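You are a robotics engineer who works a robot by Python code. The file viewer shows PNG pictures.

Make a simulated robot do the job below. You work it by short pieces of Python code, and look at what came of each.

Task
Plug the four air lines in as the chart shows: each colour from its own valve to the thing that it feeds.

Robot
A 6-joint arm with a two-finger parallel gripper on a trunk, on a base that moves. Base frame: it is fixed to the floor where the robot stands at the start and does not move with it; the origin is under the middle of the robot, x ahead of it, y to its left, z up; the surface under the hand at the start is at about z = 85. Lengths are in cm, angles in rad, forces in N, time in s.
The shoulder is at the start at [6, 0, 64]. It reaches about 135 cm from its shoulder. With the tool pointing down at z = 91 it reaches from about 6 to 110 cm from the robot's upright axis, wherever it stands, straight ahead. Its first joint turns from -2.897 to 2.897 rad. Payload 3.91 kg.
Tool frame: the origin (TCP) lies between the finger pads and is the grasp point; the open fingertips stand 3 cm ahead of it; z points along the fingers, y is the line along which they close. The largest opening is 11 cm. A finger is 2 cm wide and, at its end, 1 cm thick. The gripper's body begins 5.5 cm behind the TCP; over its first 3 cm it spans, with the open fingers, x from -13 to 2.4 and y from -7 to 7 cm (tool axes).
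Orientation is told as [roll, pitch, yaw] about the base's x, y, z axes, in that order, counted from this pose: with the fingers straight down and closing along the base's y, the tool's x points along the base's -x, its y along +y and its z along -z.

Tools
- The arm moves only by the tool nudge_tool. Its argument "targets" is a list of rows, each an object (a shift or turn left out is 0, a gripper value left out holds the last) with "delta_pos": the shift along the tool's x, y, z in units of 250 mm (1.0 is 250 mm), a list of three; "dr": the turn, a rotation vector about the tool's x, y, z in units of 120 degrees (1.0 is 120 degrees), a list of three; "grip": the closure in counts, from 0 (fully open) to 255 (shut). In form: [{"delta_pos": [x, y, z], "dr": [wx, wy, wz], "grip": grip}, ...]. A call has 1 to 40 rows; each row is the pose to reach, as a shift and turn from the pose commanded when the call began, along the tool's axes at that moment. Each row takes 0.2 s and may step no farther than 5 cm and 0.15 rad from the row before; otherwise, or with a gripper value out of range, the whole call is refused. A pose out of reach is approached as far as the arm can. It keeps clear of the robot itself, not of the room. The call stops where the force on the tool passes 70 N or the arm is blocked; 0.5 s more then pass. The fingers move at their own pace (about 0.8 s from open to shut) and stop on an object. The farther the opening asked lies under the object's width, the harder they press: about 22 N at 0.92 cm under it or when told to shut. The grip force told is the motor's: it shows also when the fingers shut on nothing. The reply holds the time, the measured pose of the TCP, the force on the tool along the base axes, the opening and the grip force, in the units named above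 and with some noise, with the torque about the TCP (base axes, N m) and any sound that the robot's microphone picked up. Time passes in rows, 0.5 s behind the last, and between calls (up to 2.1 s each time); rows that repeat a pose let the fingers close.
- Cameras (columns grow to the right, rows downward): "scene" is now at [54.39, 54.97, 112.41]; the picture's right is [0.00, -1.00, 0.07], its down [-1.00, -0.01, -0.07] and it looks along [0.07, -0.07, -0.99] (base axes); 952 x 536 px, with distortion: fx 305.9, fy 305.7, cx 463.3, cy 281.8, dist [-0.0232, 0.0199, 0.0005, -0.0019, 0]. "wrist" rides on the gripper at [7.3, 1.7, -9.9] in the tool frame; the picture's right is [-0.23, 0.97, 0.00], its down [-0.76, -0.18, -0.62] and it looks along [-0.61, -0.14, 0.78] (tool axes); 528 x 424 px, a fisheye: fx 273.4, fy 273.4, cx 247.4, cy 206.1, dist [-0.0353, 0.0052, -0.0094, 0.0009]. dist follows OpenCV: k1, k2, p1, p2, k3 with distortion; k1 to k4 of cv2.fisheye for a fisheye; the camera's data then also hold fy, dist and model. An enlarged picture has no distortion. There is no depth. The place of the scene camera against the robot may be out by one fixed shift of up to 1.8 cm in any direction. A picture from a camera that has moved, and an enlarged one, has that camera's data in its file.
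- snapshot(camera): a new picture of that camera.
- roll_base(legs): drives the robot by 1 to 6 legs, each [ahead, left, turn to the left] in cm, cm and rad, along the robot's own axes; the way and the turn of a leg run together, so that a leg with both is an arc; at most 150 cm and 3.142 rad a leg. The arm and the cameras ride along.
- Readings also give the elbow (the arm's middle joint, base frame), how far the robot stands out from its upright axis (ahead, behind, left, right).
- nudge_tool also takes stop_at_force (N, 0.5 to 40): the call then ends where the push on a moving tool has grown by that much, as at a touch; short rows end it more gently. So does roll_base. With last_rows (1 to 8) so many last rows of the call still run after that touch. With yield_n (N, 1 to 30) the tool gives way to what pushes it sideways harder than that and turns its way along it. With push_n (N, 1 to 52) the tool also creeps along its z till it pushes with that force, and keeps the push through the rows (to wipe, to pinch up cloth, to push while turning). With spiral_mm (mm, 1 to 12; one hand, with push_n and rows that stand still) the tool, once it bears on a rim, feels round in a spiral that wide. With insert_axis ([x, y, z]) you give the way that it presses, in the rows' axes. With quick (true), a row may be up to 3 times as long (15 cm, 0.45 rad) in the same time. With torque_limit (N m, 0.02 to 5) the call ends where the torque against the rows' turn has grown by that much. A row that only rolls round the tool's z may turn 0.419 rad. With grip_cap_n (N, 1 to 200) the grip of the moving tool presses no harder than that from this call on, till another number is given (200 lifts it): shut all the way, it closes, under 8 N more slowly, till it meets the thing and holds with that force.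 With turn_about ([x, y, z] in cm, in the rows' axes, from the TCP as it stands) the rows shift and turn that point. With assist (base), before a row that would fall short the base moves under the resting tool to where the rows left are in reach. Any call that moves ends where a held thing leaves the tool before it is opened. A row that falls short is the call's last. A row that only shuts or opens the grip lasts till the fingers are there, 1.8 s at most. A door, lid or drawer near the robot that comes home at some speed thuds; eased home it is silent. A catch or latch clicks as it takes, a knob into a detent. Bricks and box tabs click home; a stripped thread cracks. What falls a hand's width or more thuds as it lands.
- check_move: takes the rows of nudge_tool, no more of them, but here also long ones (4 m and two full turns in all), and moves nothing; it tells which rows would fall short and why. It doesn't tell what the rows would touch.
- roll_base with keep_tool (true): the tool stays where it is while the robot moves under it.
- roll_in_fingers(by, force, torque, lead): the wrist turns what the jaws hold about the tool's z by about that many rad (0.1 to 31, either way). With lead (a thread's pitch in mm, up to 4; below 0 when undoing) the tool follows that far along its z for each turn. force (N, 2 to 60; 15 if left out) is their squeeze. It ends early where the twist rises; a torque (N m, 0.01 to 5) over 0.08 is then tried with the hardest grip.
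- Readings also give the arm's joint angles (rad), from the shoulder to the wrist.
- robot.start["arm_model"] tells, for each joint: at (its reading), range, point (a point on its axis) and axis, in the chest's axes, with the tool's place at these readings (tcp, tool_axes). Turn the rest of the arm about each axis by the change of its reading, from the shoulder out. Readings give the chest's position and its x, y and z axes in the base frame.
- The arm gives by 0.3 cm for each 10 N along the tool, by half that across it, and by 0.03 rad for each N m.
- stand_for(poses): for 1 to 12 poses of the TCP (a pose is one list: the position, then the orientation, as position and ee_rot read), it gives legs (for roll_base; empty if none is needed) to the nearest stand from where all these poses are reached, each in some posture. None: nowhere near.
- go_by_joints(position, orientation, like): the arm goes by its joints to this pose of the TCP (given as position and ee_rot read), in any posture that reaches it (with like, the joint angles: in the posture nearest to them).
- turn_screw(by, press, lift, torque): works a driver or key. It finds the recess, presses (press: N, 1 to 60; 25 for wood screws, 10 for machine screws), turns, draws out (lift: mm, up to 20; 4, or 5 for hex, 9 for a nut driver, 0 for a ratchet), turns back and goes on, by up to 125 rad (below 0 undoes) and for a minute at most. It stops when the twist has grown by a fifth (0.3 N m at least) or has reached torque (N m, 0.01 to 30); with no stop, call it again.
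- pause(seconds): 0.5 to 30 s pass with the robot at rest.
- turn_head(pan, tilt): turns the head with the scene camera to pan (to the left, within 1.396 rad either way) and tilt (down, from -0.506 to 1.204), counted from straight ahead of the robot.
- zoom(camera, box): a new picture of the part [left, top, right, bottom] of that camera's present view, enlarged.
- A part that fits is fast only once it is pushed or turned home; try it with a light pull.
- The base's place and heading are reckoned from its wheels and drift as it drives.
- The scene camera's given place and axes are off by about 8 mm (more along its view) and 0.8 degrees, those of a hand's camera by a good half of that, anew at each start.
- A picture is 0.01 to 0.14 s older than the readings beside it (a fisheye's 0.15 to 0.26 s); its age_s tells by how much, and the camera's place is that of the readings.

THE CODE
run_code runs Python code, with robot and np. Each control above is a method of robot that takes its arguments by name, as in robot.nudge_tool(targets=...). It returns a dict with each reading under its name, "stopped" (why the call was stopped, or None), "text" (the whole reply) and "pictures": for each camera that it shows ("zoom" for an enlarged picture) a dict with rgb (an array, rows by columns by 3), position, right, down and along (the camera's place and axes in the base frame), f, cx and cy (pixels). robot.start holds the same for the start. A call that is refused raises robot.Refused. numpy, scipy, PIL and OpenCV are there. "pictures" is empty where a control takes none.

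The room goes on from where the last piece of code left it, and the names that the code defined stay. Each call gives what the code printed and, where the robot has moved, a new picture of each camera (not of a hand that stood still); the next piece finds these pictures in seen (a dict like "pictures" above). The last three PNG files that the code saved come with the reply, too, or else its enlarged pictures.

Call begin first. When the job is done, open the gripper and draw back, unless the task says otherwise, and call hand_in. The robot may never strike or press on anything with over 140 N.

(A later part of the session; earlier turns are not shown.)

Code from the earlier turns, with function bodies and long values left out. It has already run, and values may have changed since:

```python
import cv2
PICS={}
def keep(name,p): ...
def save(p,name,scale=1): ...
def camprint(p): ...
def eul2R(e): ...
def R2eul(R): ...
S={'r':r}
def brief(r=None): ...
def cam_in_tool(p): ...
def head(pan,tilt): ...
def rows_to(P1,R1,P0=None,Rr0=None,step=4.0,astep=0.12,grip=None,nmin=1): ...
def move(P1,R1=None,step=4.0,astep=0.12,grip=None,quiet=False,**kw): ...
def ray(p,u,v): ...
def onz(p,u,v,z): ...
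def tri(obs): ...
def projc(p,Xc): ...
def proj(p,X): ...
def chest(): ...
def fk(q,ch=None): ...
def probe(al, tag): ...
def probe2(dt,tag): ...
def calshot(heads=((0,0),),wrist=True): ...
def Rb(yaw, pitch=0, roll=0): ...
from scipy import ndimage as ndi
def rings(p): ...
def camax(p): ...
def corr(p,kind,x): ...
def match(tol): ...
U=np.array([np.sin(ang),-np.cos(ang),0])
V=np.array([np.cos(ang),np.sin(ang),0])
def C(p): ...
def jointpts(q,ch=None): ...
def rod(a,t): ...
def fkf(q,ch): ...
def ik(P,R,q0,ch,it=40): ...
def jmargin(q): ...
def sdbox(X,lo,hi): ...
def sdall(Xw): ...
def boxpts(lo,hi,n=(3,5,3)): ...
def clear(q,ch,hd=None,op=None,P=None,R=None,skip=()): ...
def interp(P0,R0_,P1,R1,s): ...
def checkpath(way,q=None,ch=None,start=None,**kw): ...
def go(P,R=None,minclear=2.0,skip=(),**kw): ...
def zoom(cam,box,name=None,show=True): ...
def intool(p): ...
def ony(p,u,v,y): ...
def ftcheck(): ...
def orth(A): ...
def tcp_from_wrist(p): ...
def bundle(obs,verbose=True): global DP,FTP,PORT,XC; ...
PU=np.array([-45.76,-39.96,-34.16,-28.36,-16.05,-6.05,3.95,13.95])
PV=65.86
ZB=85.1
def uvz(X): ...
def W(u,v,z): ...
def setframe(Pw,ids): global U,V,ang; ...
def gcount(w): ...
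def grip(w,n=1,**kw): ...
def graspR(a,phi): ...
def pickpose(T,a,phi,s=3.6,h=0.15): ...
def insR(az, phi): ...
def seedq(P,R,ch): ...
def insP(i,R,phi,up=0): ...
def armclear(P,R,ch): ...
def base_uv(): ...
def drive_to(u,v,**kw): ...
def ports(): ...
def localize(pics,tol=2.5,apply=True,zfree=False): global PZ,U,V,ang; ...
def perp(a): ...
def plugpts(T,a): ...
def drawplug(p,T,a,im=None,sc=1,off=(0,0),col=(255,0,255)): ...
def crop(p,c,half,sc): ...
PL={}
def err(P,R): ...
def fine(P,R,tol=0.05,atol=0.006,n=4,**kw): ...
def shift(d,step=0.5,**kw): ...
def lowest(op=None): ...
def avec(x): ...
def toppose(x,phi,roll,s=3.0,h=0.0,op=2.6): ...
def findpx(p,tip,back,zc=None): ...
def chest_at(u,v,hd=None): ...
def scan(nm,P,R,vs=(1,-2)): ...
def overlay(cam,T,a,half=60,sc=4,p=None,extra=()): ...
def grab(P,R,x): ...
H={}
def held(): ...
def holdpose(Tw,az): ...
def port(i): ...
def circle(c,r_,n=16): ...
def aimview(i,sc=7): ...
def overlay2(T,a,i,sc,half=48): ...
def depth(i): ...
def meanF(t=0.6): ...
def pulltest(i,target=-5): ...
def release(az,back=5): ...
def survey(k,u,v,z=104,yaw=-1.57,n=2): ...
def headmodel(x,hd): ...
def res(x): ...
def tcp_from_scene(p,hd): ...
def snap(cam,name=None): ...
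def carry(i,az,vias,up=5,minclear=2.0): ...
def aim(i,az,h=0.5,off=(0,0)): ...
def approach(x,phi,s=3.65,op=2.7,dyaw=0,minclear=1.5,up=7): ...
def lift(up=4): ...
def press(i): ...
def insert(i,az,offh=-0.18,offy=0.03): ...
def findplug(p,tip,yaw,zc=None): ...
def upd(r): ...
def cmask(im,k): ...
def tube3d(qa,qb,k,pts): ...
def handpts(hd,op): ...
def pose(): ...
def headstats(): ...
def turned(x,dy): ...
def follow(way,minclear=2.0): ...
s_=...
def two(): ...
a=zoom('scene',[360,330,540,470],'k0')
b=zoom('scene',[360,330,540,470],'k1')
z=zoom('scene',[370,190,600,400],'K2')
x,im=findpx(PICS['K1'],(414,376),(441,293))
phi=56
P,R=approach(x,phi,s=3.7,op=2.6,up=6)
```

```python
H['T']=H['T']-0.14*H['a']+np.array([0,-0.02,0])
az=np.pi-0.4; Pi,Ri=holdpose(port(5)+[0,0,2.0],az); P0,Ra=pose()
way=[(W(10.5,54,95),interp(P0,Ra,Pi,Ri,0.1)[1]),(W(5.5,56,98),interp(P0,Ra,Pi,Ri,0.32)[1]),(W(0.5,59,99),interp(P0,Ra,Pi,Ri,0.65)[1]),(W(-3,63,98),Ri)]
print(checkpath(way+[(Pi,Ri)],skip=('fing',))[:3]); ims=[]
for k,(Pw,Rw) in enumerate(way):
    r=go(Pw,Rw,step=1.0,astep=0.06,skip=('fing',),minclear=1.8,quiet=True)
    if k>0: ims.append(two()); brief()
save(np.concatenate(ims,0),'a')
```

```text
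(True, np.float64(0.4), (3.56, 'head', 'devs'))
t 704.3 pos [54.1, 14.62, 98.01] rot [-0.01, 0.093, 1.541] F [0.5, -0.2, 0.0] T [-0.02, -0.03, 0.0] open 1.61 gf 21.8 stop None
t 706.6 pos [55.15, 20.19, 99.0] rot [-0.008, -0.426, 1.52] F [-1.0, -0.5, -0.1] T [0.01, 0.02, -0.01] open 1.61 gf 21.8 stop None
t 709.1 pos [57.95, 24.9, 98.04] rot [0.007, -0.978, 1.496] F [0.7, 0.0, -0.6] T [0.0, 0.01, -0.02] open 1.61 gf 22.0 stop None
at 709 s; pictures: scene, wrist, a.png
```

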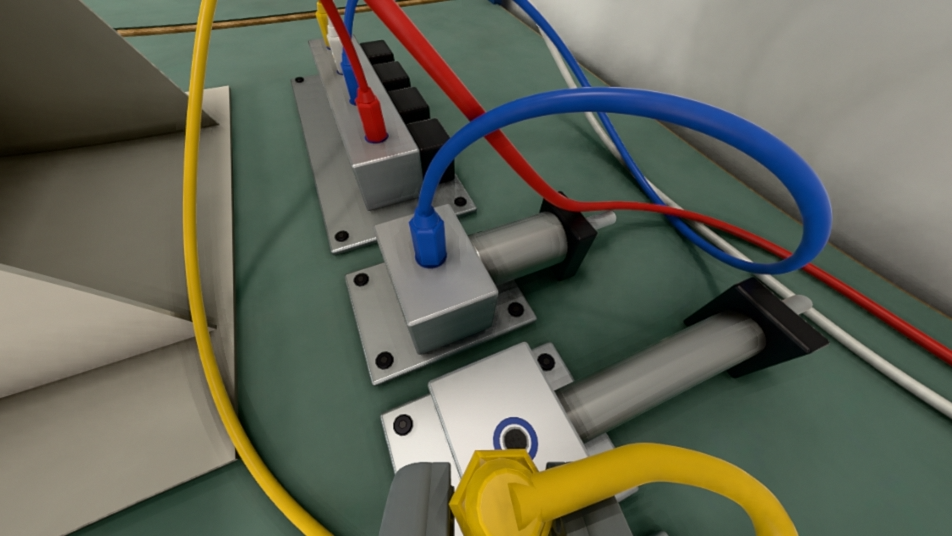

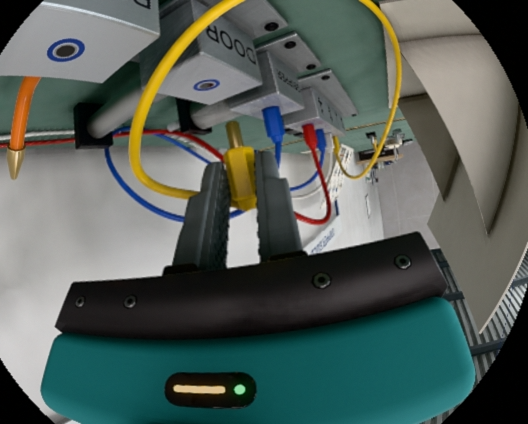

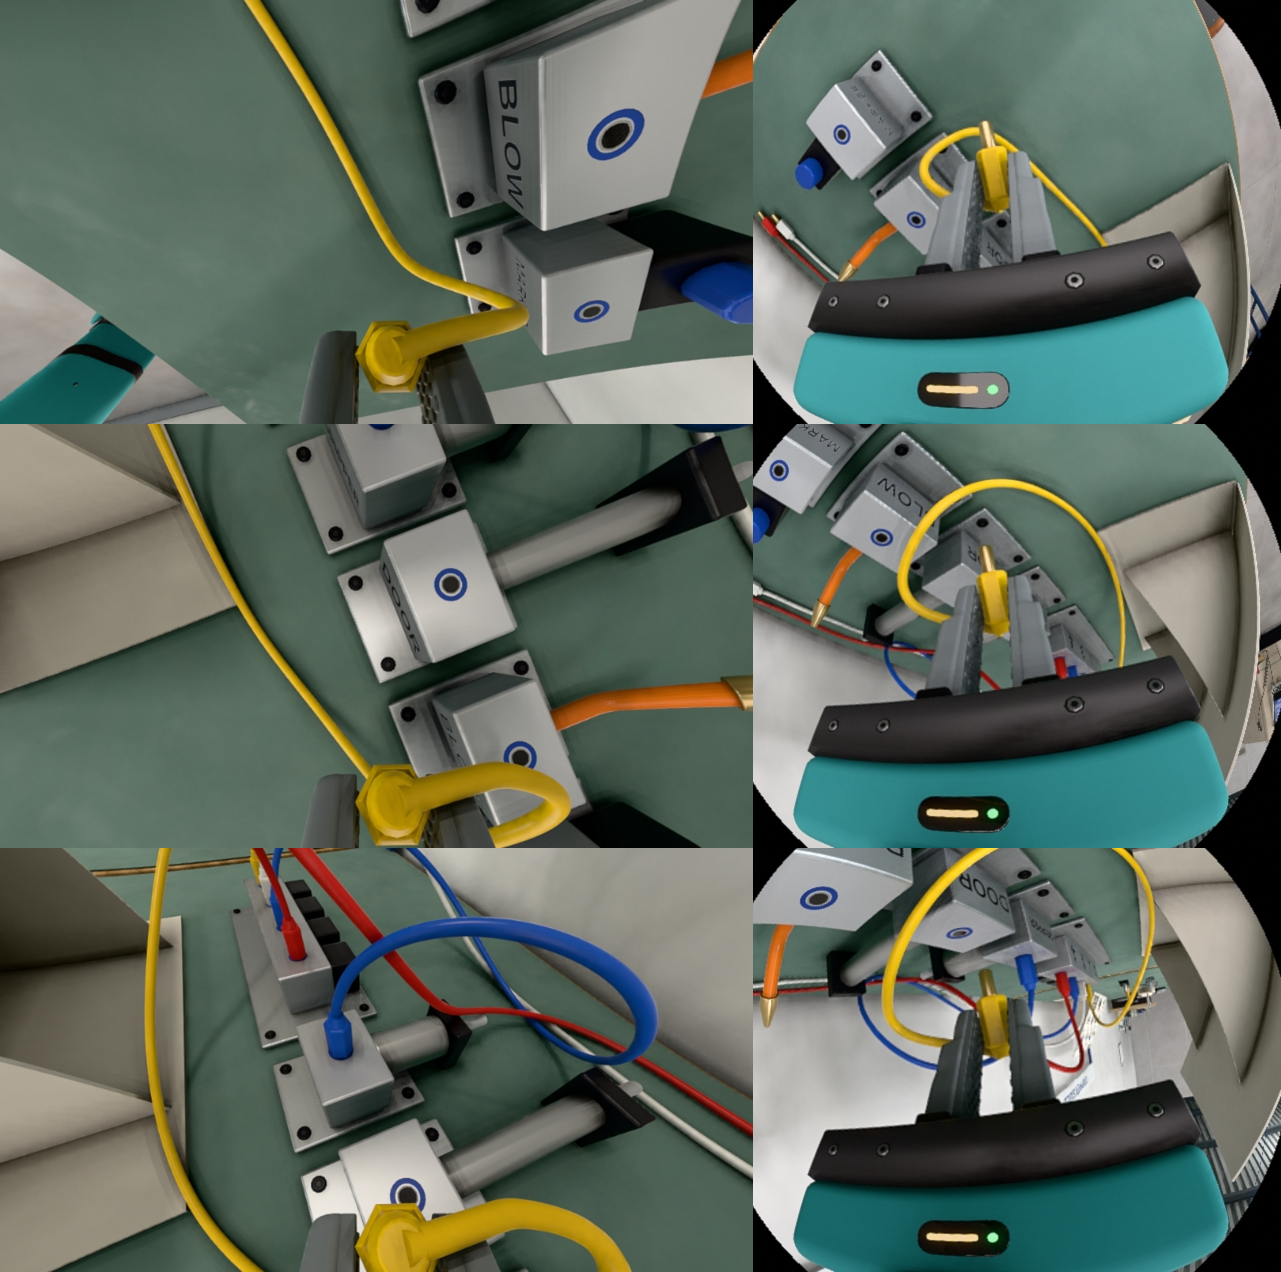

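```python
go(Pi,Ri,step=1,skip=('fing',))
print(checkpath([holdpose(port(5)+[0,0,-1.7],az)],skip=('fing',))[:3])
aim(5,az,off=(-0.05*np.cos(az),-0.05*np.sin(az)))
```

```text
clear (4.22, 'body', 'nozzle') jm 0.59
t 710.9 pos [59.4, 26.55, 96.7] rot [-0.004, -0.976, 1.499] F [0.5, 0.3, 0.1] T [-0.02, 0.03, -0.01] open 1.61 gf 21.5 stop None
(True, np.float64(0.54), (1.07, 'body', 'nozzle'))
fine 2 [-0.012  0.012 -0.006] 0.0047
tip-port [ 0.046 -0.001  0.49 ] axis [ 0.002 -0.001 -1.   ]
t 713.5 pos [59.45, 26.42, 94.96] rot [0.001, -0.975, 1.495] F [0.0, -0.1, 0.4] T [0.0, -0.02, -0.02] open 1.61 gf 22.5 stop None
at 714 s; pictures: scene, wrist, a.png
```

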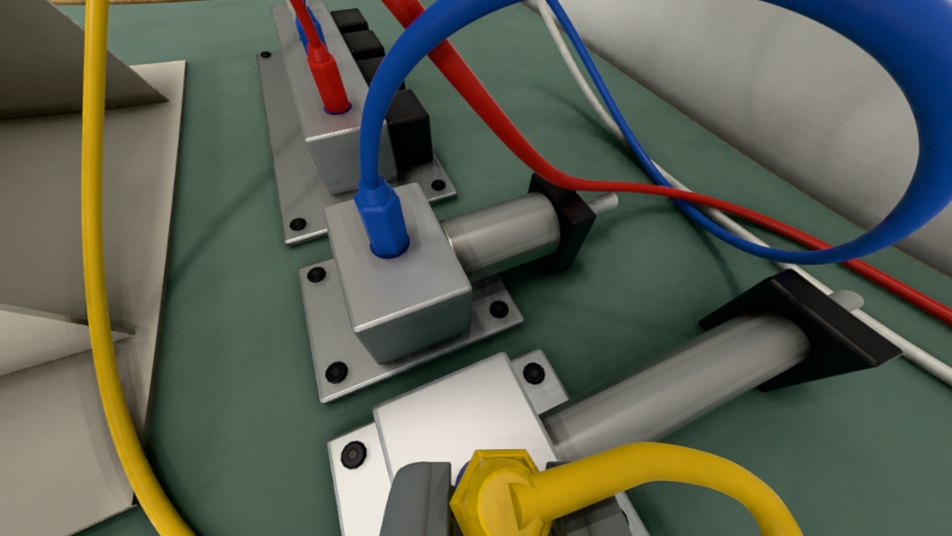

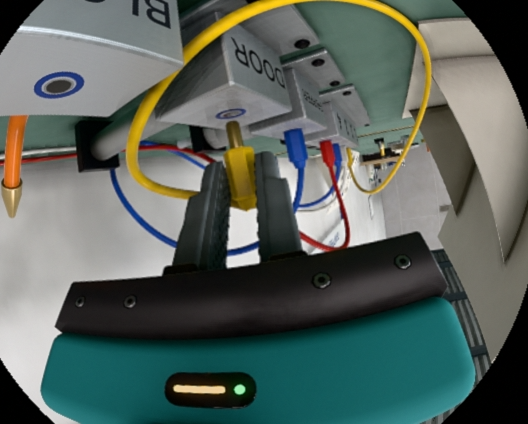

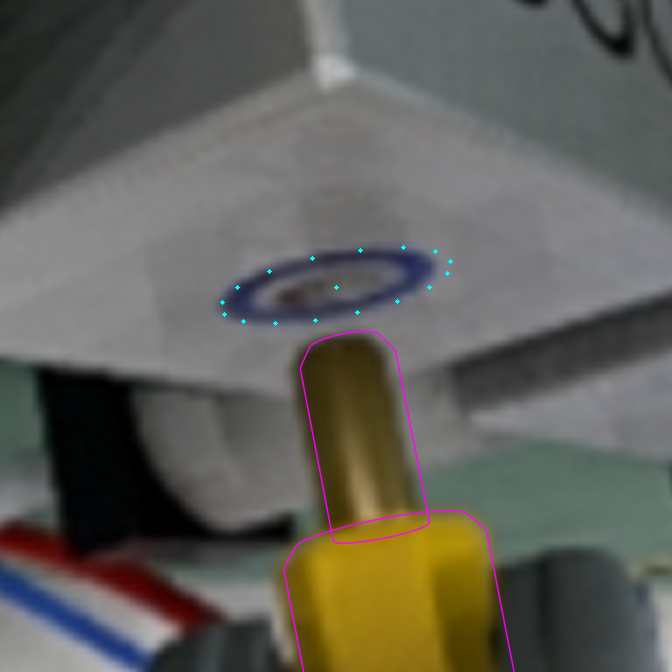

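```python
res_=insert(5,az,offh=-0.04,offy=-0.02); print(res_)
if res_=='snap':
    ok=pulltest(5); print(ok)
    if ok:
        grip(2.4,n=2); P,R=pose(); go(P-R[:,2]*6,R,step=0.8,minclear=0.9,skip=('fing',))
```

```text
fine 1 [-0.012 -0.005 -0.034] 0.0053
t 717.1 pos [59.56, 26.35, 94.0] rot [0.012, -0.973, 1.498] F [0.4, -0.2, -1.6] T [0.0, 0.06, 0.03] open 1.58 gf 22.2 stop stopped in row 12: the force on the tool changed by as much as was asked; the commanded pose now lies on the row's line, as far along as the tool got
    {'stopped in row 12': "the force on the tool changed by as much as was asked; the commanded pose now lies on the row's line, as far along as the tool got"}
depth [ 0.035  0.004 -0.501]
[-0.21  0.3  -1.17] [ 0.031  0.004 -0.471]
t 723.5 pos [59.44, 26.43, 92.87] rot [0.008, -0.991, 1.503] F [-2.7, 2.4, 16.6] T [0.43, 0.05, 0.09] open 1.58 gf 22.3 stop None
    {'heard': 'snap'}
depth [ 0.045  0.018 -1.604] snap
tip-port [ 0.045  0.018 -1.604] axis [-0.017  0.002 -1.   ]
snap
  Fz [-2.18  2.06 17.35] depth -1.6
  Fz [-1.43  1.91  6.86] depth -1.6
  Fz [-0.43  0.   -1.43] depth -1.6
  Fz [ 0.21 -0.1  -2.13] depth -1.59
  Fz [ 0.37 -0.45 -4.97] depth -1.59
  rest [ 0.74 -0.46 -3.4 ]
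True
t 730.4 pos [59.49, 26.51, 92.97] rot [-0.003, -0.975, 1.509] F [-0.7, 0.4, 0.1] T [-0.02, -0.01, 0.0] open 2.41 gf 0.2 stop None
    {'mean force': [0.5, -0.34, -1.0]}
clear (3.12, 'body', 'nozzle') jm 0.55
t 732.5 pos [59.18, 21.55, 96.35] rot [-0.003, -0.975, 1.509] F [-1.6, 0.0, -0.3] T [-0.03, 0.0, -0.02] open 2.41 gf 0.1 stop None
at 732 s; pictures: scene, wrist, a.png
```

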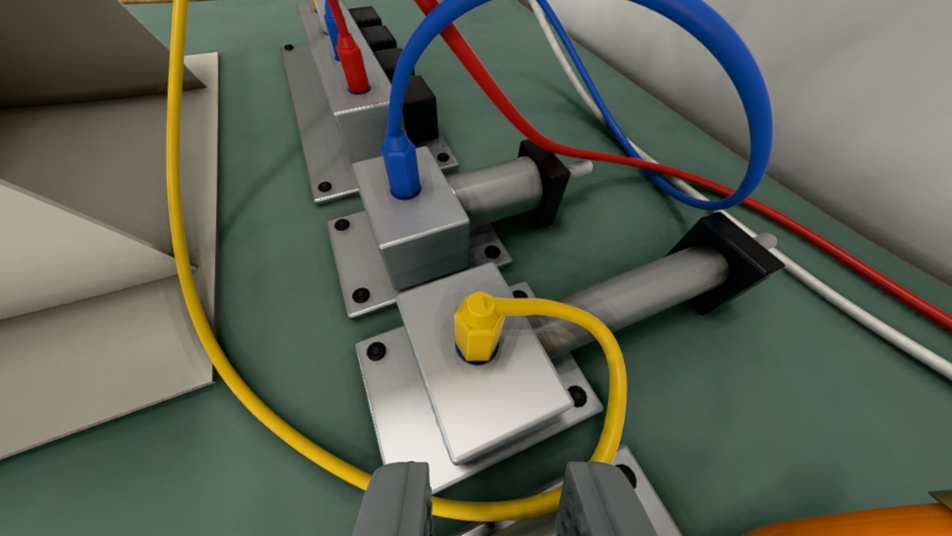

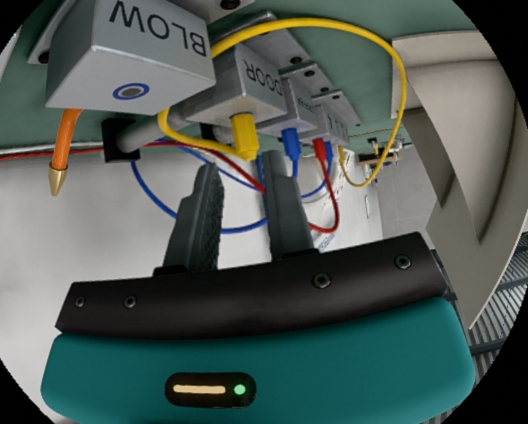

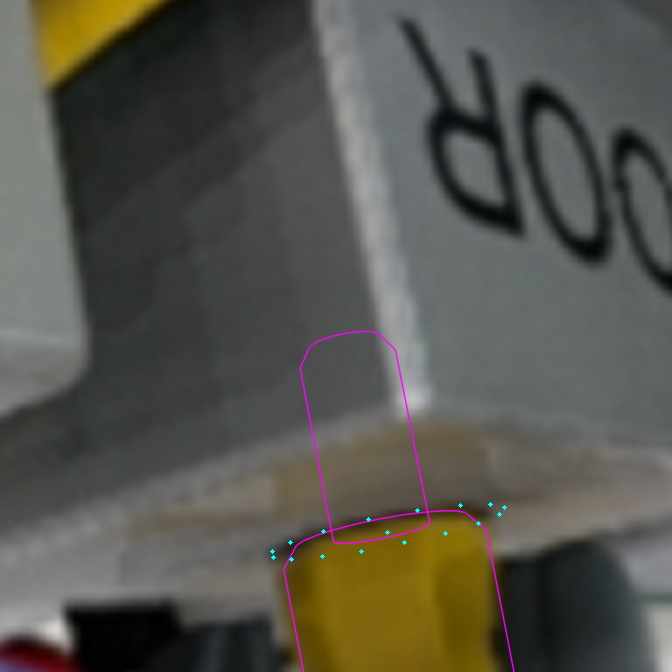

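```python
P,R=pose(); go(P-R[:,2]*7+[0,0,3],R,skip=('fing',))
go(W(12,58,118),Rb(1.57,0),skip=('fing',)); head(0,0); pa=snap('scene','T1'); localize([pa])
go(W(4,76,120),Rb(1.57,-0.15),skip=('fing',)); pb=snap('scene','T2')
save(pa,'a'); save(pb,'b')
```

```text
clear (7.88, 'wcam', 'devs') jm 0.57
t 733.6 pos [58.84, 15.7, 103.07] rot [-0.001, -0.975, 1.509] F [0.4, -0.1, 0.7] T [0.01, 0.0, 0.01] open 2.41 gf 0.0 stop None
clear (14.88, 'body', 'knob') jm 0.24
t 736.1 pos [58.07, 8.99, 118.29] rot [-0.002, -0.007, 1.9] F [-0.3, -0.2, 0.1] T [0.02, -0.03, 0.02] open 2.41 gf 0.0 stop None
head [0.0, 0.002] None None [60.2, 30.5, 39.6, 30.5]
loc n 2 ids [6, 7] shift [-0.02   0.006  0.     0.   ] rms px 0.021972318195947693
frame [-0.744  1.665  0.   ] 18.915792553649336
clear (11.2, 'upper', 'bench') jm 0.15
t 739.1 pos [72.38, 22.57, 120.11] rot [0.001, -0.147, 1.9] F [-0.1, 0.9, -0.1] T [0.02, 0.01, 0.01] open 2.41 gf 0.1 stop None
at 739 s; pictures: scene, wrist, a.png, b.png
```

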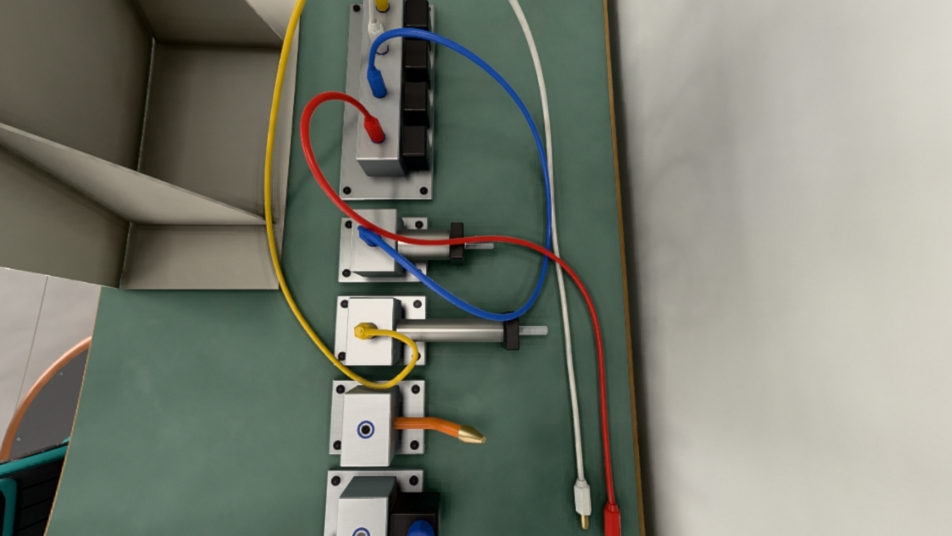

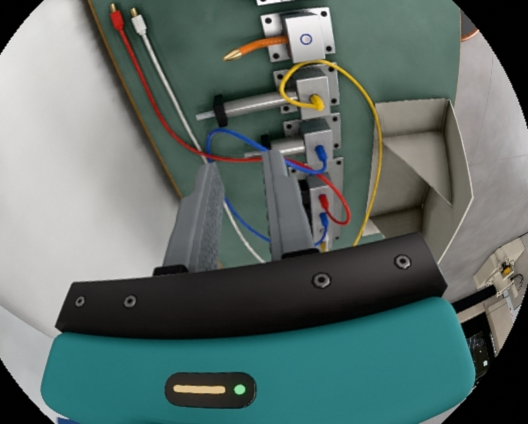

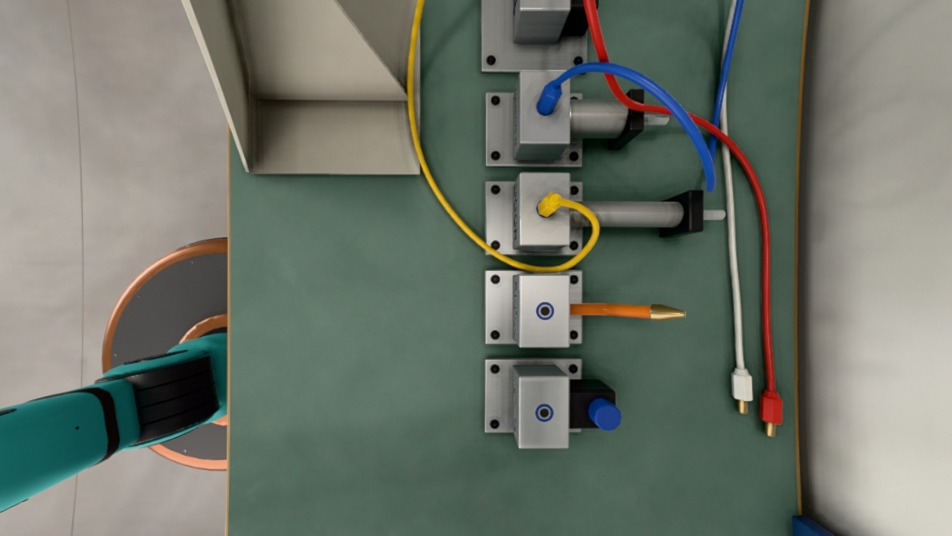

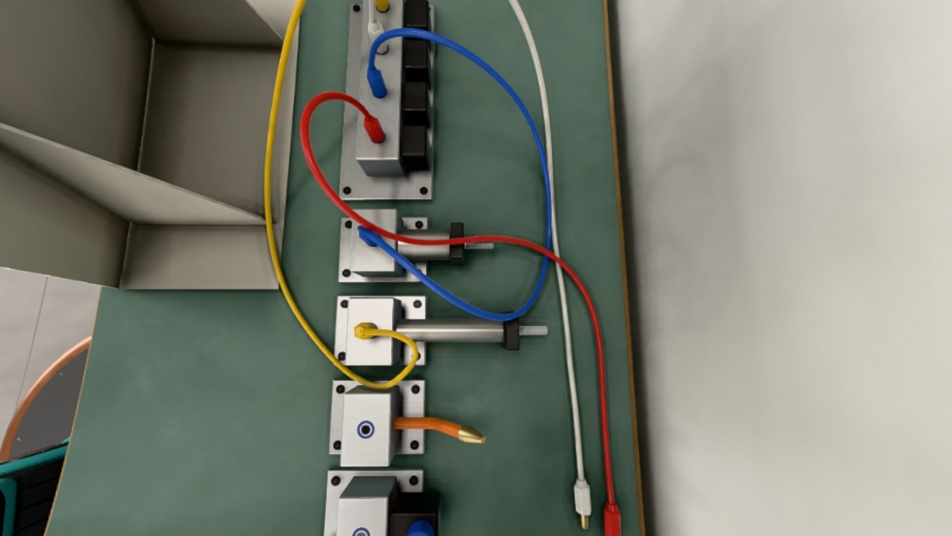

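```python
qa,qb=C(PICS['T1']),C(PICS['T2'])
def trace(p,k,pts,r_=5):
    dt=ndi.distance_transform_edt(cmask(p['rgb'],k)); dt=ndi.gaussian_filter(dt,1.0); out=[]
    for u,v in pts:
        u,v=int(u),int(v); w=dt[v-r_:v+r_+1,u-r_:u+r_+1]; yy,xx=np.mgrid[-r_:r_+1,-r_:r_+1]; j=(w-0.12*np.hypot(xx,yy)).argmax(); out.append((u+xx.ravel()[j],v+yy.ravel()[j]))
    return out
pts=trace(qa,'yel',[(565,203),(585,210),(597,228),(590,248),(570,265),(545,269),(515,264),(490,250),(465,228),(440,195),(422,160),(412,120),(411,70)])
for pt,a in zip(pts,tube3d(qa,qb,'yel',pts)): print(pt,a)
pts=trace(qb,'bl',[(395,255),(430,283),(470,310),(510,318),(535,297),(547,260),(547,200),(535,135),(500,80),(450,45),(400,33)])
for pt,a in zip(pts,tube3d(qb,qa,'bl',pts)): print('bl',pt,a)
```

```text
(np.int64(560), np.int64(201)) [[-6.0, 66.4, 93.0], [-4.7, 64.8, 98.1]]
(np.int64(585), np.int64(211)) [[-5.5, 69.3, 91.5], [-3.8, 66.2, 99.0]]
(np.int64(596), np.int64(228)) [[-4.1, 70.8, 90.4], [-2.7, 67.2, 98.4]]
(np.int64(589), np.int64(246)) [[-2.4, 70.2, 90.2], [-1.7, 67.7, 96.0]]
(np.int64(569), np.int64(264)) [[-0.6, 68.4, 89.7]]
(np.int64(545), np.int64(269)) [[-0.2, 66.2, 88.9]]
(np.int64(515), np.int64(264)) [[-0.8, 63.5, 87.1]]
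(np.int64(491), np.int64(250)) [[-2.3, 61.0, 86.3]]
(np.int64(465), np.int64(228)) [[-4.8, 58.1, 85.7]]
(np.int64(439), np.int64(195)) [[-8.5, 55.2, 85.6]]
(np.int64(422), np.int64(160)) [[-12.4, 53.3, 85.7]]
(np.int64(412), np.int64(120)) [[-16.6, 52.3, 86.3]]
(np.int64(410), np.int64(70)) [[-21.1, 52.3, 87.8]]
bl (np.int64(400), np.int64(259)) [[-11.8, 70.8, 99.4], [-10.9, 71.7, 103.8]]
bl (np.int64(430), np.int64(283)) [[-10.0, 73.2, 99.0], [-9.7, 73.4, 101.3]]
bl (np.int64(470), np.int64(309)) [[-8.0, 76.4, 97.0]]
bl (np.int64(509), np.int64(316)) [[-7.5, 80.4, 92.3]]
bl (np.int64(534), np.int64(296)) [[-9.9, 84.1, 87.9]]
bl (np.int64(545), np.int64(261)) [[-14.5, 86.1, 85.7]]
bl (np.int64(548), np.int64(200)) [[-22.1, 86.5, 86.6]]
bl (np.int64(536), np.int64(135)) []
bl (np.int64(500), np.int64(80)) []
bl (np.int64(450), np.int64(44)) []
bl (np.int64(404), np.int64(32)) []
at 739 s; pictures: none, as the robot has not moved
```

```python
G=W(-2.9,60.3,86.15); at=0.62*U+0.78*V; at/=np.linalg.norm(at)
Rg=graspR(at,90); Pg=G+[0,0,3.0-0.4]
grip(1.6)
go(W(2,60,108),Rg,skip=('fing',)); head(0,0.4)
print(checkpath([(Pg+[0,0,4],Rg),(Pg,Rg)],skip=('fing',)),checkpath([(Pg+[0,0,4],Rg),(Pg,Rg)],skip=('head','body','wcam'))[:3])
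go(Pg+[0,0,5],Rg,step=1.5); fine(Pg+[0,0,5],Rg)
s_,w_=snap('scene'),snap('wrist'); qs,qw=C(s_),C(w_)
ims=[]
for q,half,sc in((qs,120,2.5),(qw,75,4)):
    c=proj(q,G)[0]; im,off=crop(q,c,(half,half),sc)
    for px in (proj(q,G+np.linspace(-1,1,3)[:,None]*at)-off+0.5)*sc-0.5: cv2.circle(im,(int(px[0]),int(px[1])),3,(255,0,255),-1)
    ims.append(im)
save(np.concatenate(ims,1),'a')
```

```text
t 739.9 pos [72.37, 22.62, 120.03] rot [0.001, -0.142, 1.901] F [0.2, 0.4, -0.1] T [0.02, 0.03, 0.02] open 1.62 gf 0.1 stop None
    {'mean force': [-0.04, 0.06, -0.18]}
clear (3.69, 'head', 'chart') jm 0.19
t 742.0 pos [56.69, 19.13, 107.83] rot [0.001, -0.005, 2.795] F [-0.6, 0.6, -0.4] T [0.01, -0.01, -0.02] open 1.62 gf 0.1 stop None
head [0.0, 0.4] None None [61.7, 30.5, 43.6, 30.5]
(True, np.float64(0.47), (3.91, 'head', 'chart'), array([-0.741,  0.062,  0.   ,  1.845, -0.001,  1.235, -2.055])) (True, np.float64(0.47), (0.6, 'fing', 'bench'))
Traceback (most recent call last):
  File "code95", line 6, in <module>
    go(Pg+[0,0,5],Rg,step=1.5); fine(Pg+[0,0,5],Rg)
    ~~^^^^^^^^^^^^^^^^^^^^^^^^
  File "code16", line 76, in go
    if not ok or jm<0.02 or w[0]<minclear: raise Exception(('unsafe',ok,jm,w,q))
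                                           ^^^^^^^^^^^^^^^^^^^^^^^^^^^^^^^^^^^^^
Exception: ('unsafe', True, np.float64(0.47), (0.94, 'fing', 'devs'), array([-0.741,  0.045,  0.   ,  1.772, -0.001,  1.326, -2.055]))
at 743 s; pictures: scene, wrist
```

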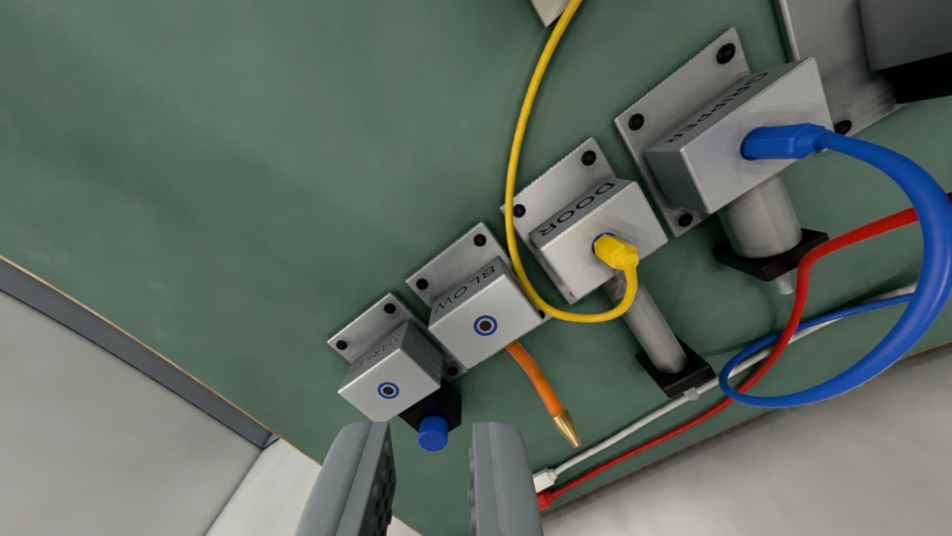

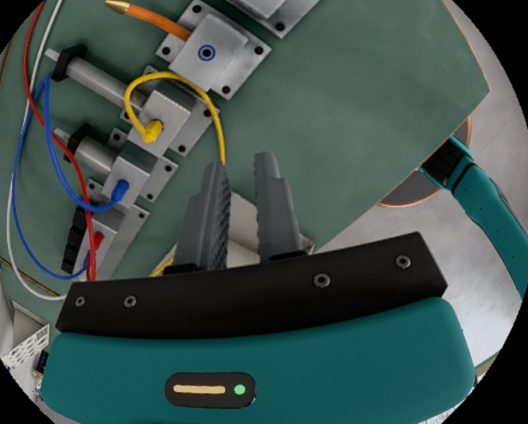

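```python
G=W(-5.2,57.75,85.65); at=0.74*U+0.67*V; at/=np.linalg.norm(at)
Rg=graspR(at,90); Pg=G.copy(); Pg[2]=ZB+3.0-0.02
print(checkpath([(Pg+[0,0,5],Rg),(Pg,Rg)],skip=('fing',))[:3])
go(Pg+[0,0,4],Rg,step=1.5); fine(Pg+[0,0,4],Rg)
def showpt(G,at):
    qs,qw=C(snap('scene')),C(snap('wrist')); ims=[]
    for q,half,sc in((qs,120,2.5),(qw,75,4)):
        c=proj(q,G)[0]; im,off=crop(q,c,(half,half),sc)
        for px in (proj(q,G+np.linspace(-1,1,3)[:,None]*at)-off+0.5)*sc-0.5: cv2.circle(im,(int(px[0]),int(px[1])),3,(255,0,255),-1)
        ims.append(im)
    save(np.concatenate(ims,1),'a')
showpt(G,at)
```

```text
(True, np.float64(0.47), (1.96, 'head', 'chart'))
clear (2.37, 'head', 'chart') jm 0.46
t 746.1 pos [52.23, 25.45, 92.31] rot [0.001, 0.006, 2.641] F [-0.8, 0.5, -0.9] T [0.02, 0.03, -0.03] open 1.62 gf 0.1 stop None
fine 3 [-0.01  -0.038 -0.107] 0.0051
at 749 s; pictures: scene, wrist, a.png
```

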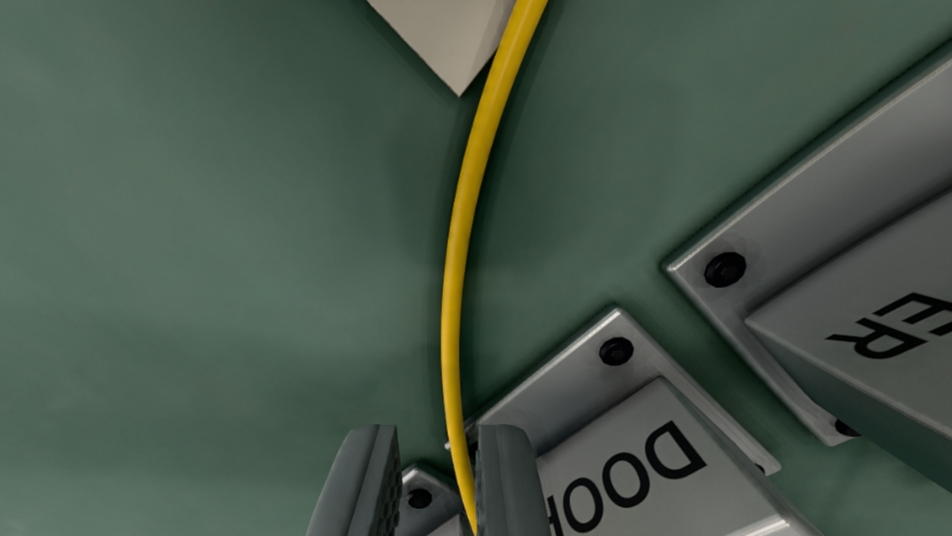

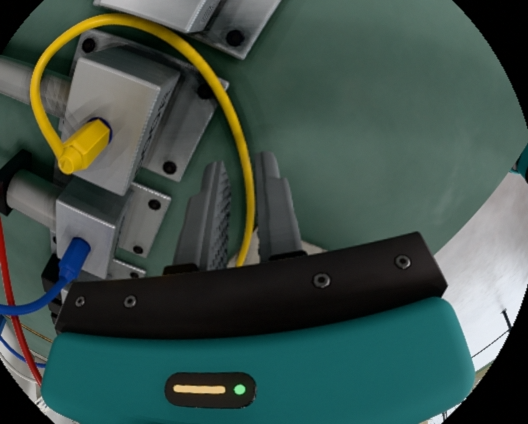

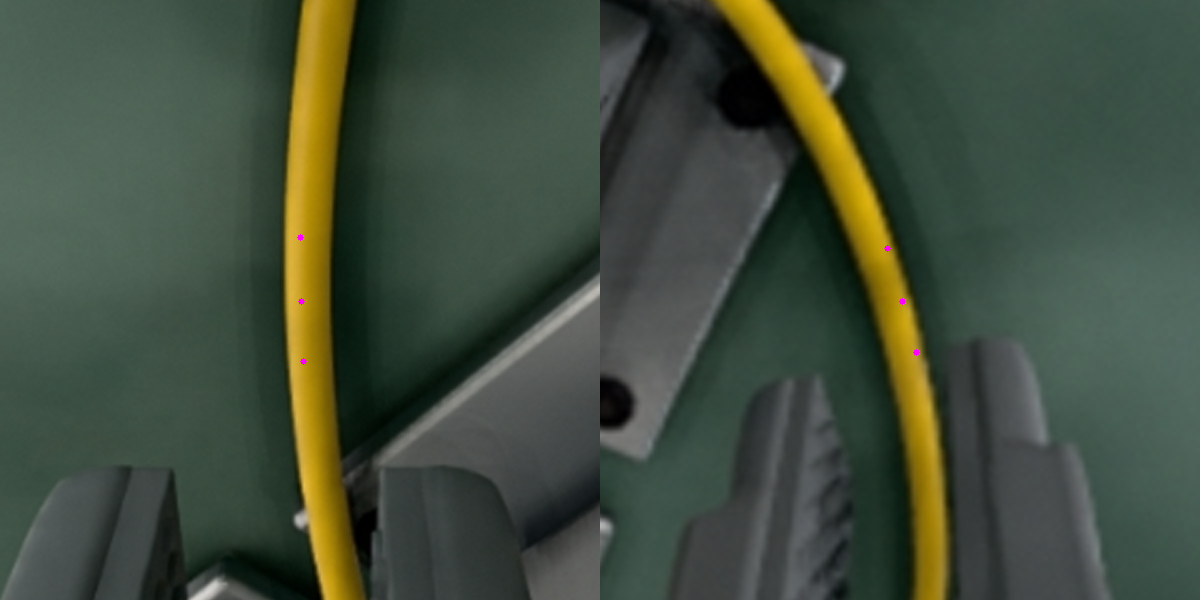

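```python
head(-1.39,0.4)
Pg2=Pg-0.1*Rg[:,1]
r=move(Pg2,Rg,step=0.4,stop_at_force=3); print(lowest()-ZB)
r=grip(0,n=3,grip_cap_n=9)
way=[(W(-5.2,58.5,94),Rg),(W(-5.5,60,103),Rb(2.1,0)),(W(-11,60,108),Rb(1.95,-0.15))]
print(checkpath(way+[(W(-20,59,108),Rb(1.95,-0.35)),(W(-23,58,110),Rb(1.95,-0.45))],skip=('fing',))[:3])
ims=[]
if 0.25<r['opening']<0.8:
    for Pw,Rw in way[:2]:
        r=go(Pw,Rw,step=1.0,astep=0.06,skip=('fing',),stop_at_force=4); ims.append(snap('wrist')['rgb'])
        if r['stopped']: break
    save(np.concatenate(ims,1),'a')
```

```text
head [-1.388, 0.4] None None [56.3, 30.5, 56.0, 30.5]
t 753.1 pos [52.31, 25.48, 88.11] rot [-0.001, 0.001, 2.639] F [0.2, -0.5, -0.5] T [0.01, -0.02, -0.01] open 1.62 gf 0.0 stop None
0.020459109562040112
t 754.5 pos [52.34, 25.48, 88.11] rot [-0.006, -0.008, 2.639] F [-0.6, -0.3, 1.4] T [-0.01, 0.03, 0.04] open 0.57 gf 9.5 stop None
    {'mean force': [-0.09, 0.03, 0.3]}
(True, np.float64(0.43), (3.81, 'fore', 'chart'))
clear (3.81, 'fore', 'chart') jm 0.68
t 757.4 pos [52.85, 25.63, 93.85] rot [-0.001, -0.002, 2.634] F [-0.4, -0.2, 0.0] T [-0.03, 0.03, -0.02] open 0.57 gf 7.9 stop None
clear (5.2, 'head', 'chart') jm 0.51
t 761.6 pos [54.15, 26.42, 103.05] rot [0.001, 0.004, 2.429] F [0.5, 0.1, -1.2] T [0.0, -0.02, 0.02] open 0.57 gf 9.1 stop None
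at 762 s; pictures: scene, wrist, a.png
```

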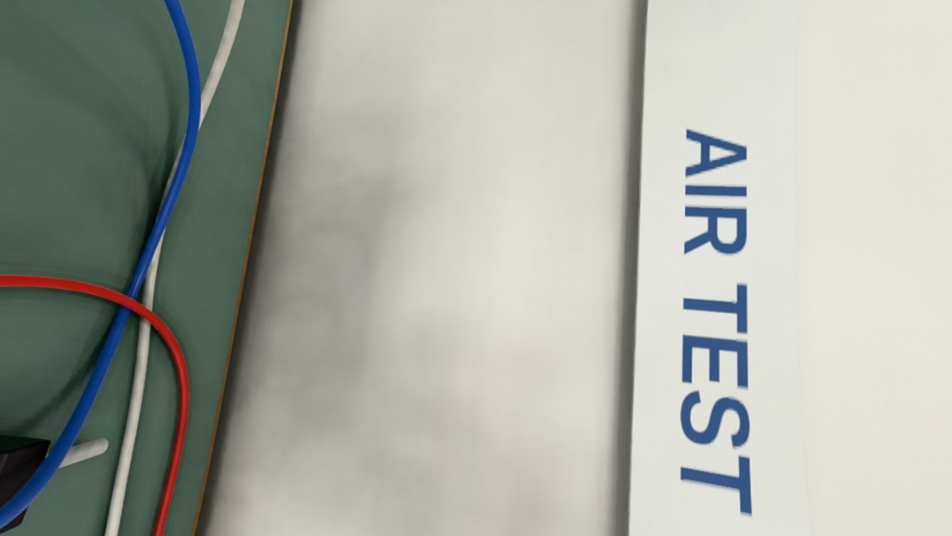

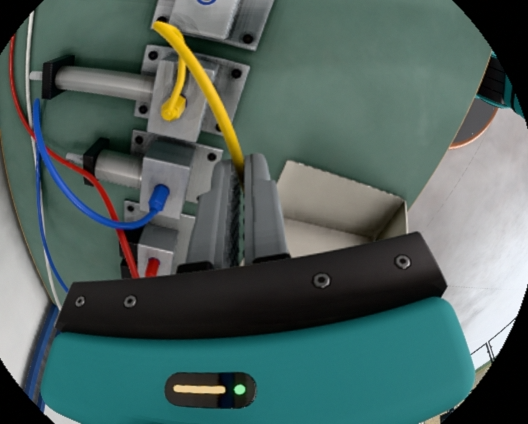

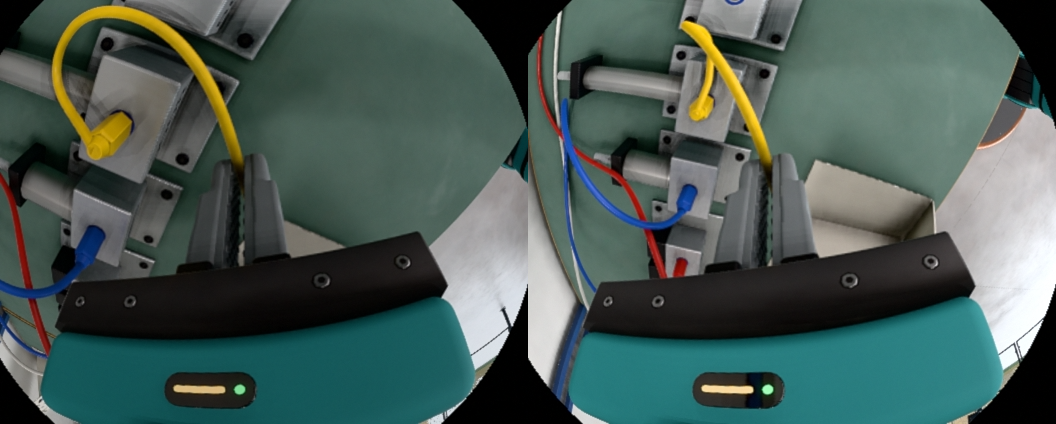

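```python
ims=[]
for Pw,Rw in [way[2],(W(-16,59.5,108.5),Rb(1.95,-0.28)),(W(-19.5,59,108.5),Rb(1.95,-0.38))]:
    r=go(Pw,Rw,step=1.0,astep=0.06,skip=('fing',),stop_at_force=3); ims.append(snap('wrist')['rgb'])
    P,R=pose(); print(np.linalg.norm(P+R@[0,0,2.6]-W(PU[5],PV,93.6)),meanF())
    if r['stopped']: break
save(np.concatenate(ims,1),'a')
```

```text
clear (5.0, 'body', 'chart') jm 0.43
t 765.8 pos [52.52, 31.62, 108.01] rot [0.001, -0.151, 2.279] F [0.1, -0.4, -0.1] T [0.03, -0.01, 0.02] open 0.57 gf 9.0 stop None
14.187324078086263 [-0.15 -0.31 -0.26]
clear (5.02, 'body', 'chart') jm 0.44
t 769.4 pos [50.4, 36.22, 108.5] rot [0.003, -0.277, 2.282] F [-0.2, -0.3, 0.2] T [0.02, 0.01, 0.05] open 0.57 gf 9.3 stop None
17.638658515075328 [ 0.12  0.09 -0.51]
clear (4.85, 'body', 'chart') jm 0.48
t 772.7 pos [48.8, 39.21, 108.61] rot [-0.002, -0.378, 2.281] F [0.3, 0.9, -0.6] T [0.01, -0.02, 0.0] open 0.57 gf 9.2 stop None
20.285993096711138 [-0.16 -0.39 -0.34]
at 773 s; pictures: scene, wrist, a.png
```

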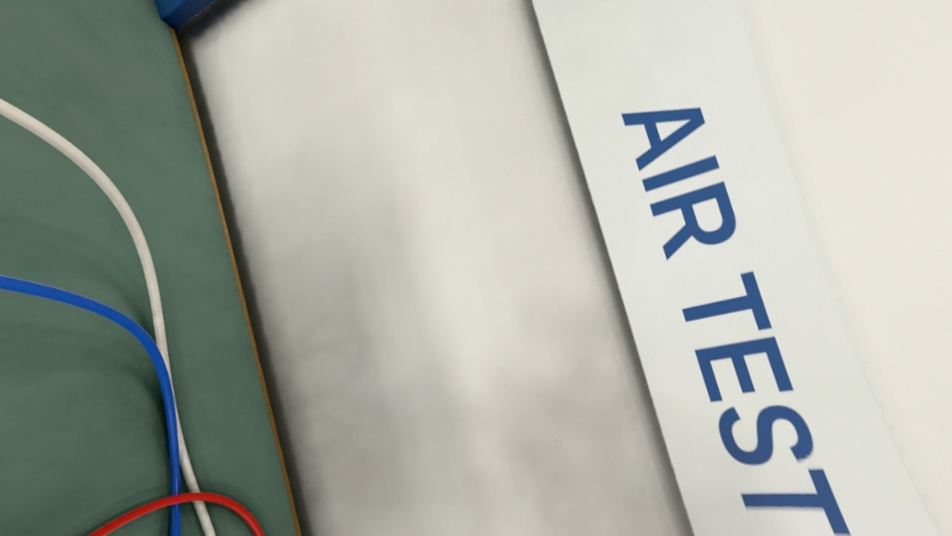

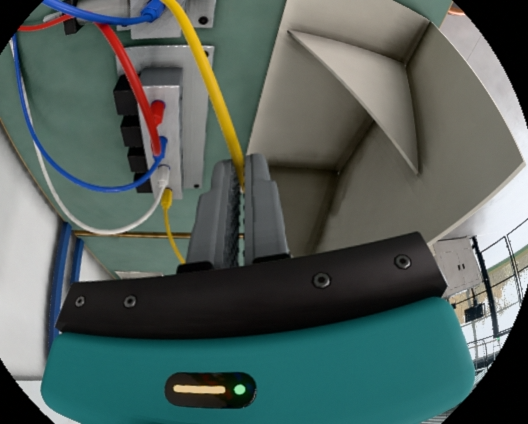

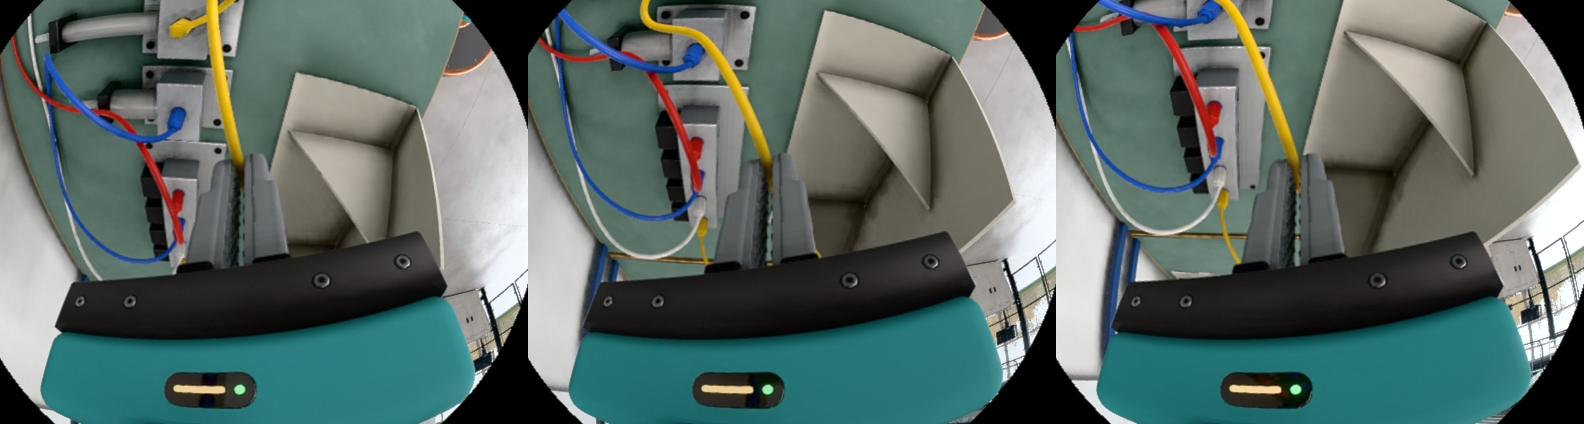

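```python
B=W(PU[5],PV,93.6)
P,R=pose(); g=P+R@[0,0,2.6]; d=(g-B)/np.linalg.norm(g-B); print(uvz(g),np.array([d@U,d@V,d[2]]),np.array([R[:,0]@U,R[:,0]@V,R[2,0]]))
go(P,Rb(2.0,-0.55),step=1,skip=('fing',),quiet=True)
print(checkpath([(pose()[0]+5*d,pose()[1])],skip=('fing',))[:3])
for i in range(11):
    r=shift(0.5*d,step=0.25,quiet=True); F=meanF(); P,R=pose(); print(round(np.linalg.norm(P+R@[0,0,2.6]-B),2),F,round(-F@d,2),S['r']['opening'])
    if -F@d>1.8 or S['r']['opening']<0.3: break
save(snap('wrist'),'a')
shift(-2.5*d,step=0.5)
head(-0.35,0.42)
```

```text
[-20.298  58.644 106.126] [-0.702 -0.356  0.617] [ 0.863  0.344 -0.369]
(True, np.float64(0.46), (5.43, 'body', 'chart'))
21.28 [-0.19  0.05 -0.4 ] 0.11 0.57
21.77 [ 0.48 -0.29 -0.04] 0.45 0.57
22.31 [ 0.24 -0.64 -0.4 ] 0.73 0.57
22.78 [ 0.35 -0.69 -0.53] 0.9 0.57
23.25 [ 1.23 -0.72 -0.7 ] 1.52 0.57
23.77 [ 1.32 -1.57 -1.38] 2.46 0.57
t 785.7 pos [48.25, 39.44, 108.99] rot [0.0, -0.553, 2.323] F [-0.5, 0.7, -0.2] T [-0.04, -0.02, 0.0] open 0.57 gf 9.3 stop None
head [-0.353, 0.419] None None [58.8, 30.5, 64.9, 30.5]
at 787 s; pictures: scene, wrist, a.png
```

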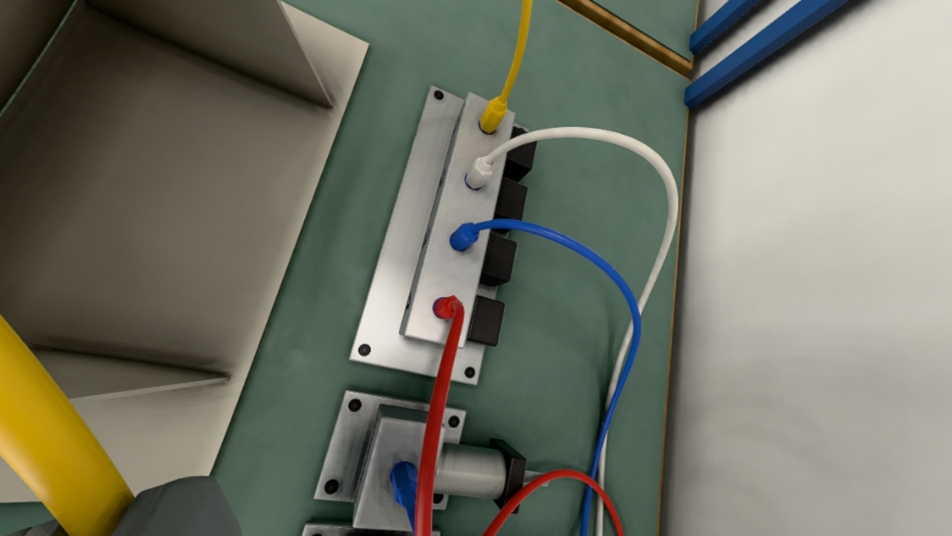

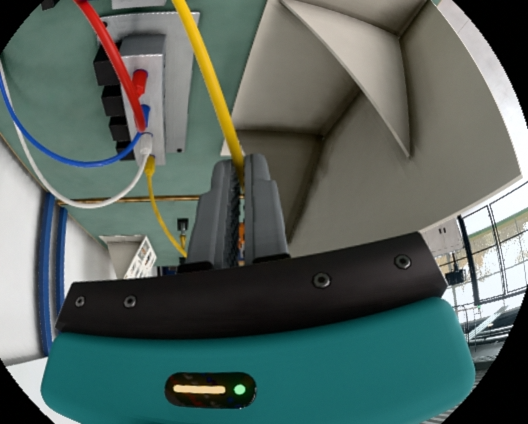

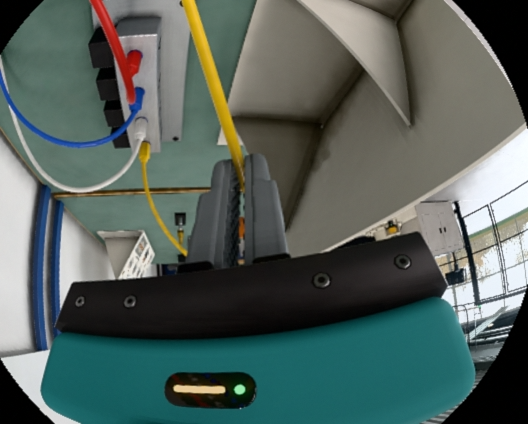

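```python
head(-1.39,0.4)
go(W(-17,59,108.5),Rb(1.95,-0.3),step=1,skip=('fing',))
grip(3.0,n=3,grip_cap_n=200)
P,R=pose(); go(P-R[:,2]*8+[0,0,2],R,skip=('fing',))
go(W(6,62,122),Rb(1.57,0),skip=('fing',)); head(0,0); pa=snap('scene','T3'); save(pa,'a')
c=proj(C(pa),W(-9,64,97))[0]; z=zoom('scene',[c[0]-130,c[1]-110,c[0]+130,c[1]+90]); save(z,'b')
```

```text
head [-1.388, 0.401] None None [58.8, 30.5, 65.4, 30.5]
clear (4.69, 'body', 'chart') jm 0.46
t 790.3 pos [49.61, 37.01, 108.45] rot [-0.001, -0.298, 2.285] F [-0.4, 0.1, -0.1] T [0.0, 0.0, 0.0] open 0.57 gf 8.8 stop None
t 791.4 pos [49.61, 37.0, 108.46] rot [0.0, -0.298, 2.285] F [0.1, 0.3, 0.0] T [0.02, -0.01, 0.01] open 3.05 gf 0.1 stop None
    {'mean force': [0.05, -0.02, -0.04]}
clear (7.26, 'body', 'chart') jm 0.27
t 793.1 pos [51.12, 35.07, 118.24] rot [0.0, -0.298, 2.285] F [-0.3, 0.3, 0.3] T [0.0, 0.0, -0.01] open 3.05 gf 0.1 stop None
clear (13.64, 'body', 'chart') jm 0.15
t 795.0 pos [59.63, 16.44, 121.95] rot [-0.003, -0.007, 1.899] F [0.4, -1.2, -0.8] T [0.01, 0.0, 0.04] open 3.05 gf 0.1 stop None
head [0.0, 0.0] None None [62.2, 30.5, 46.9, 30.5]
at 797 s; pictures: scene, wrist, a.png, b.png
```

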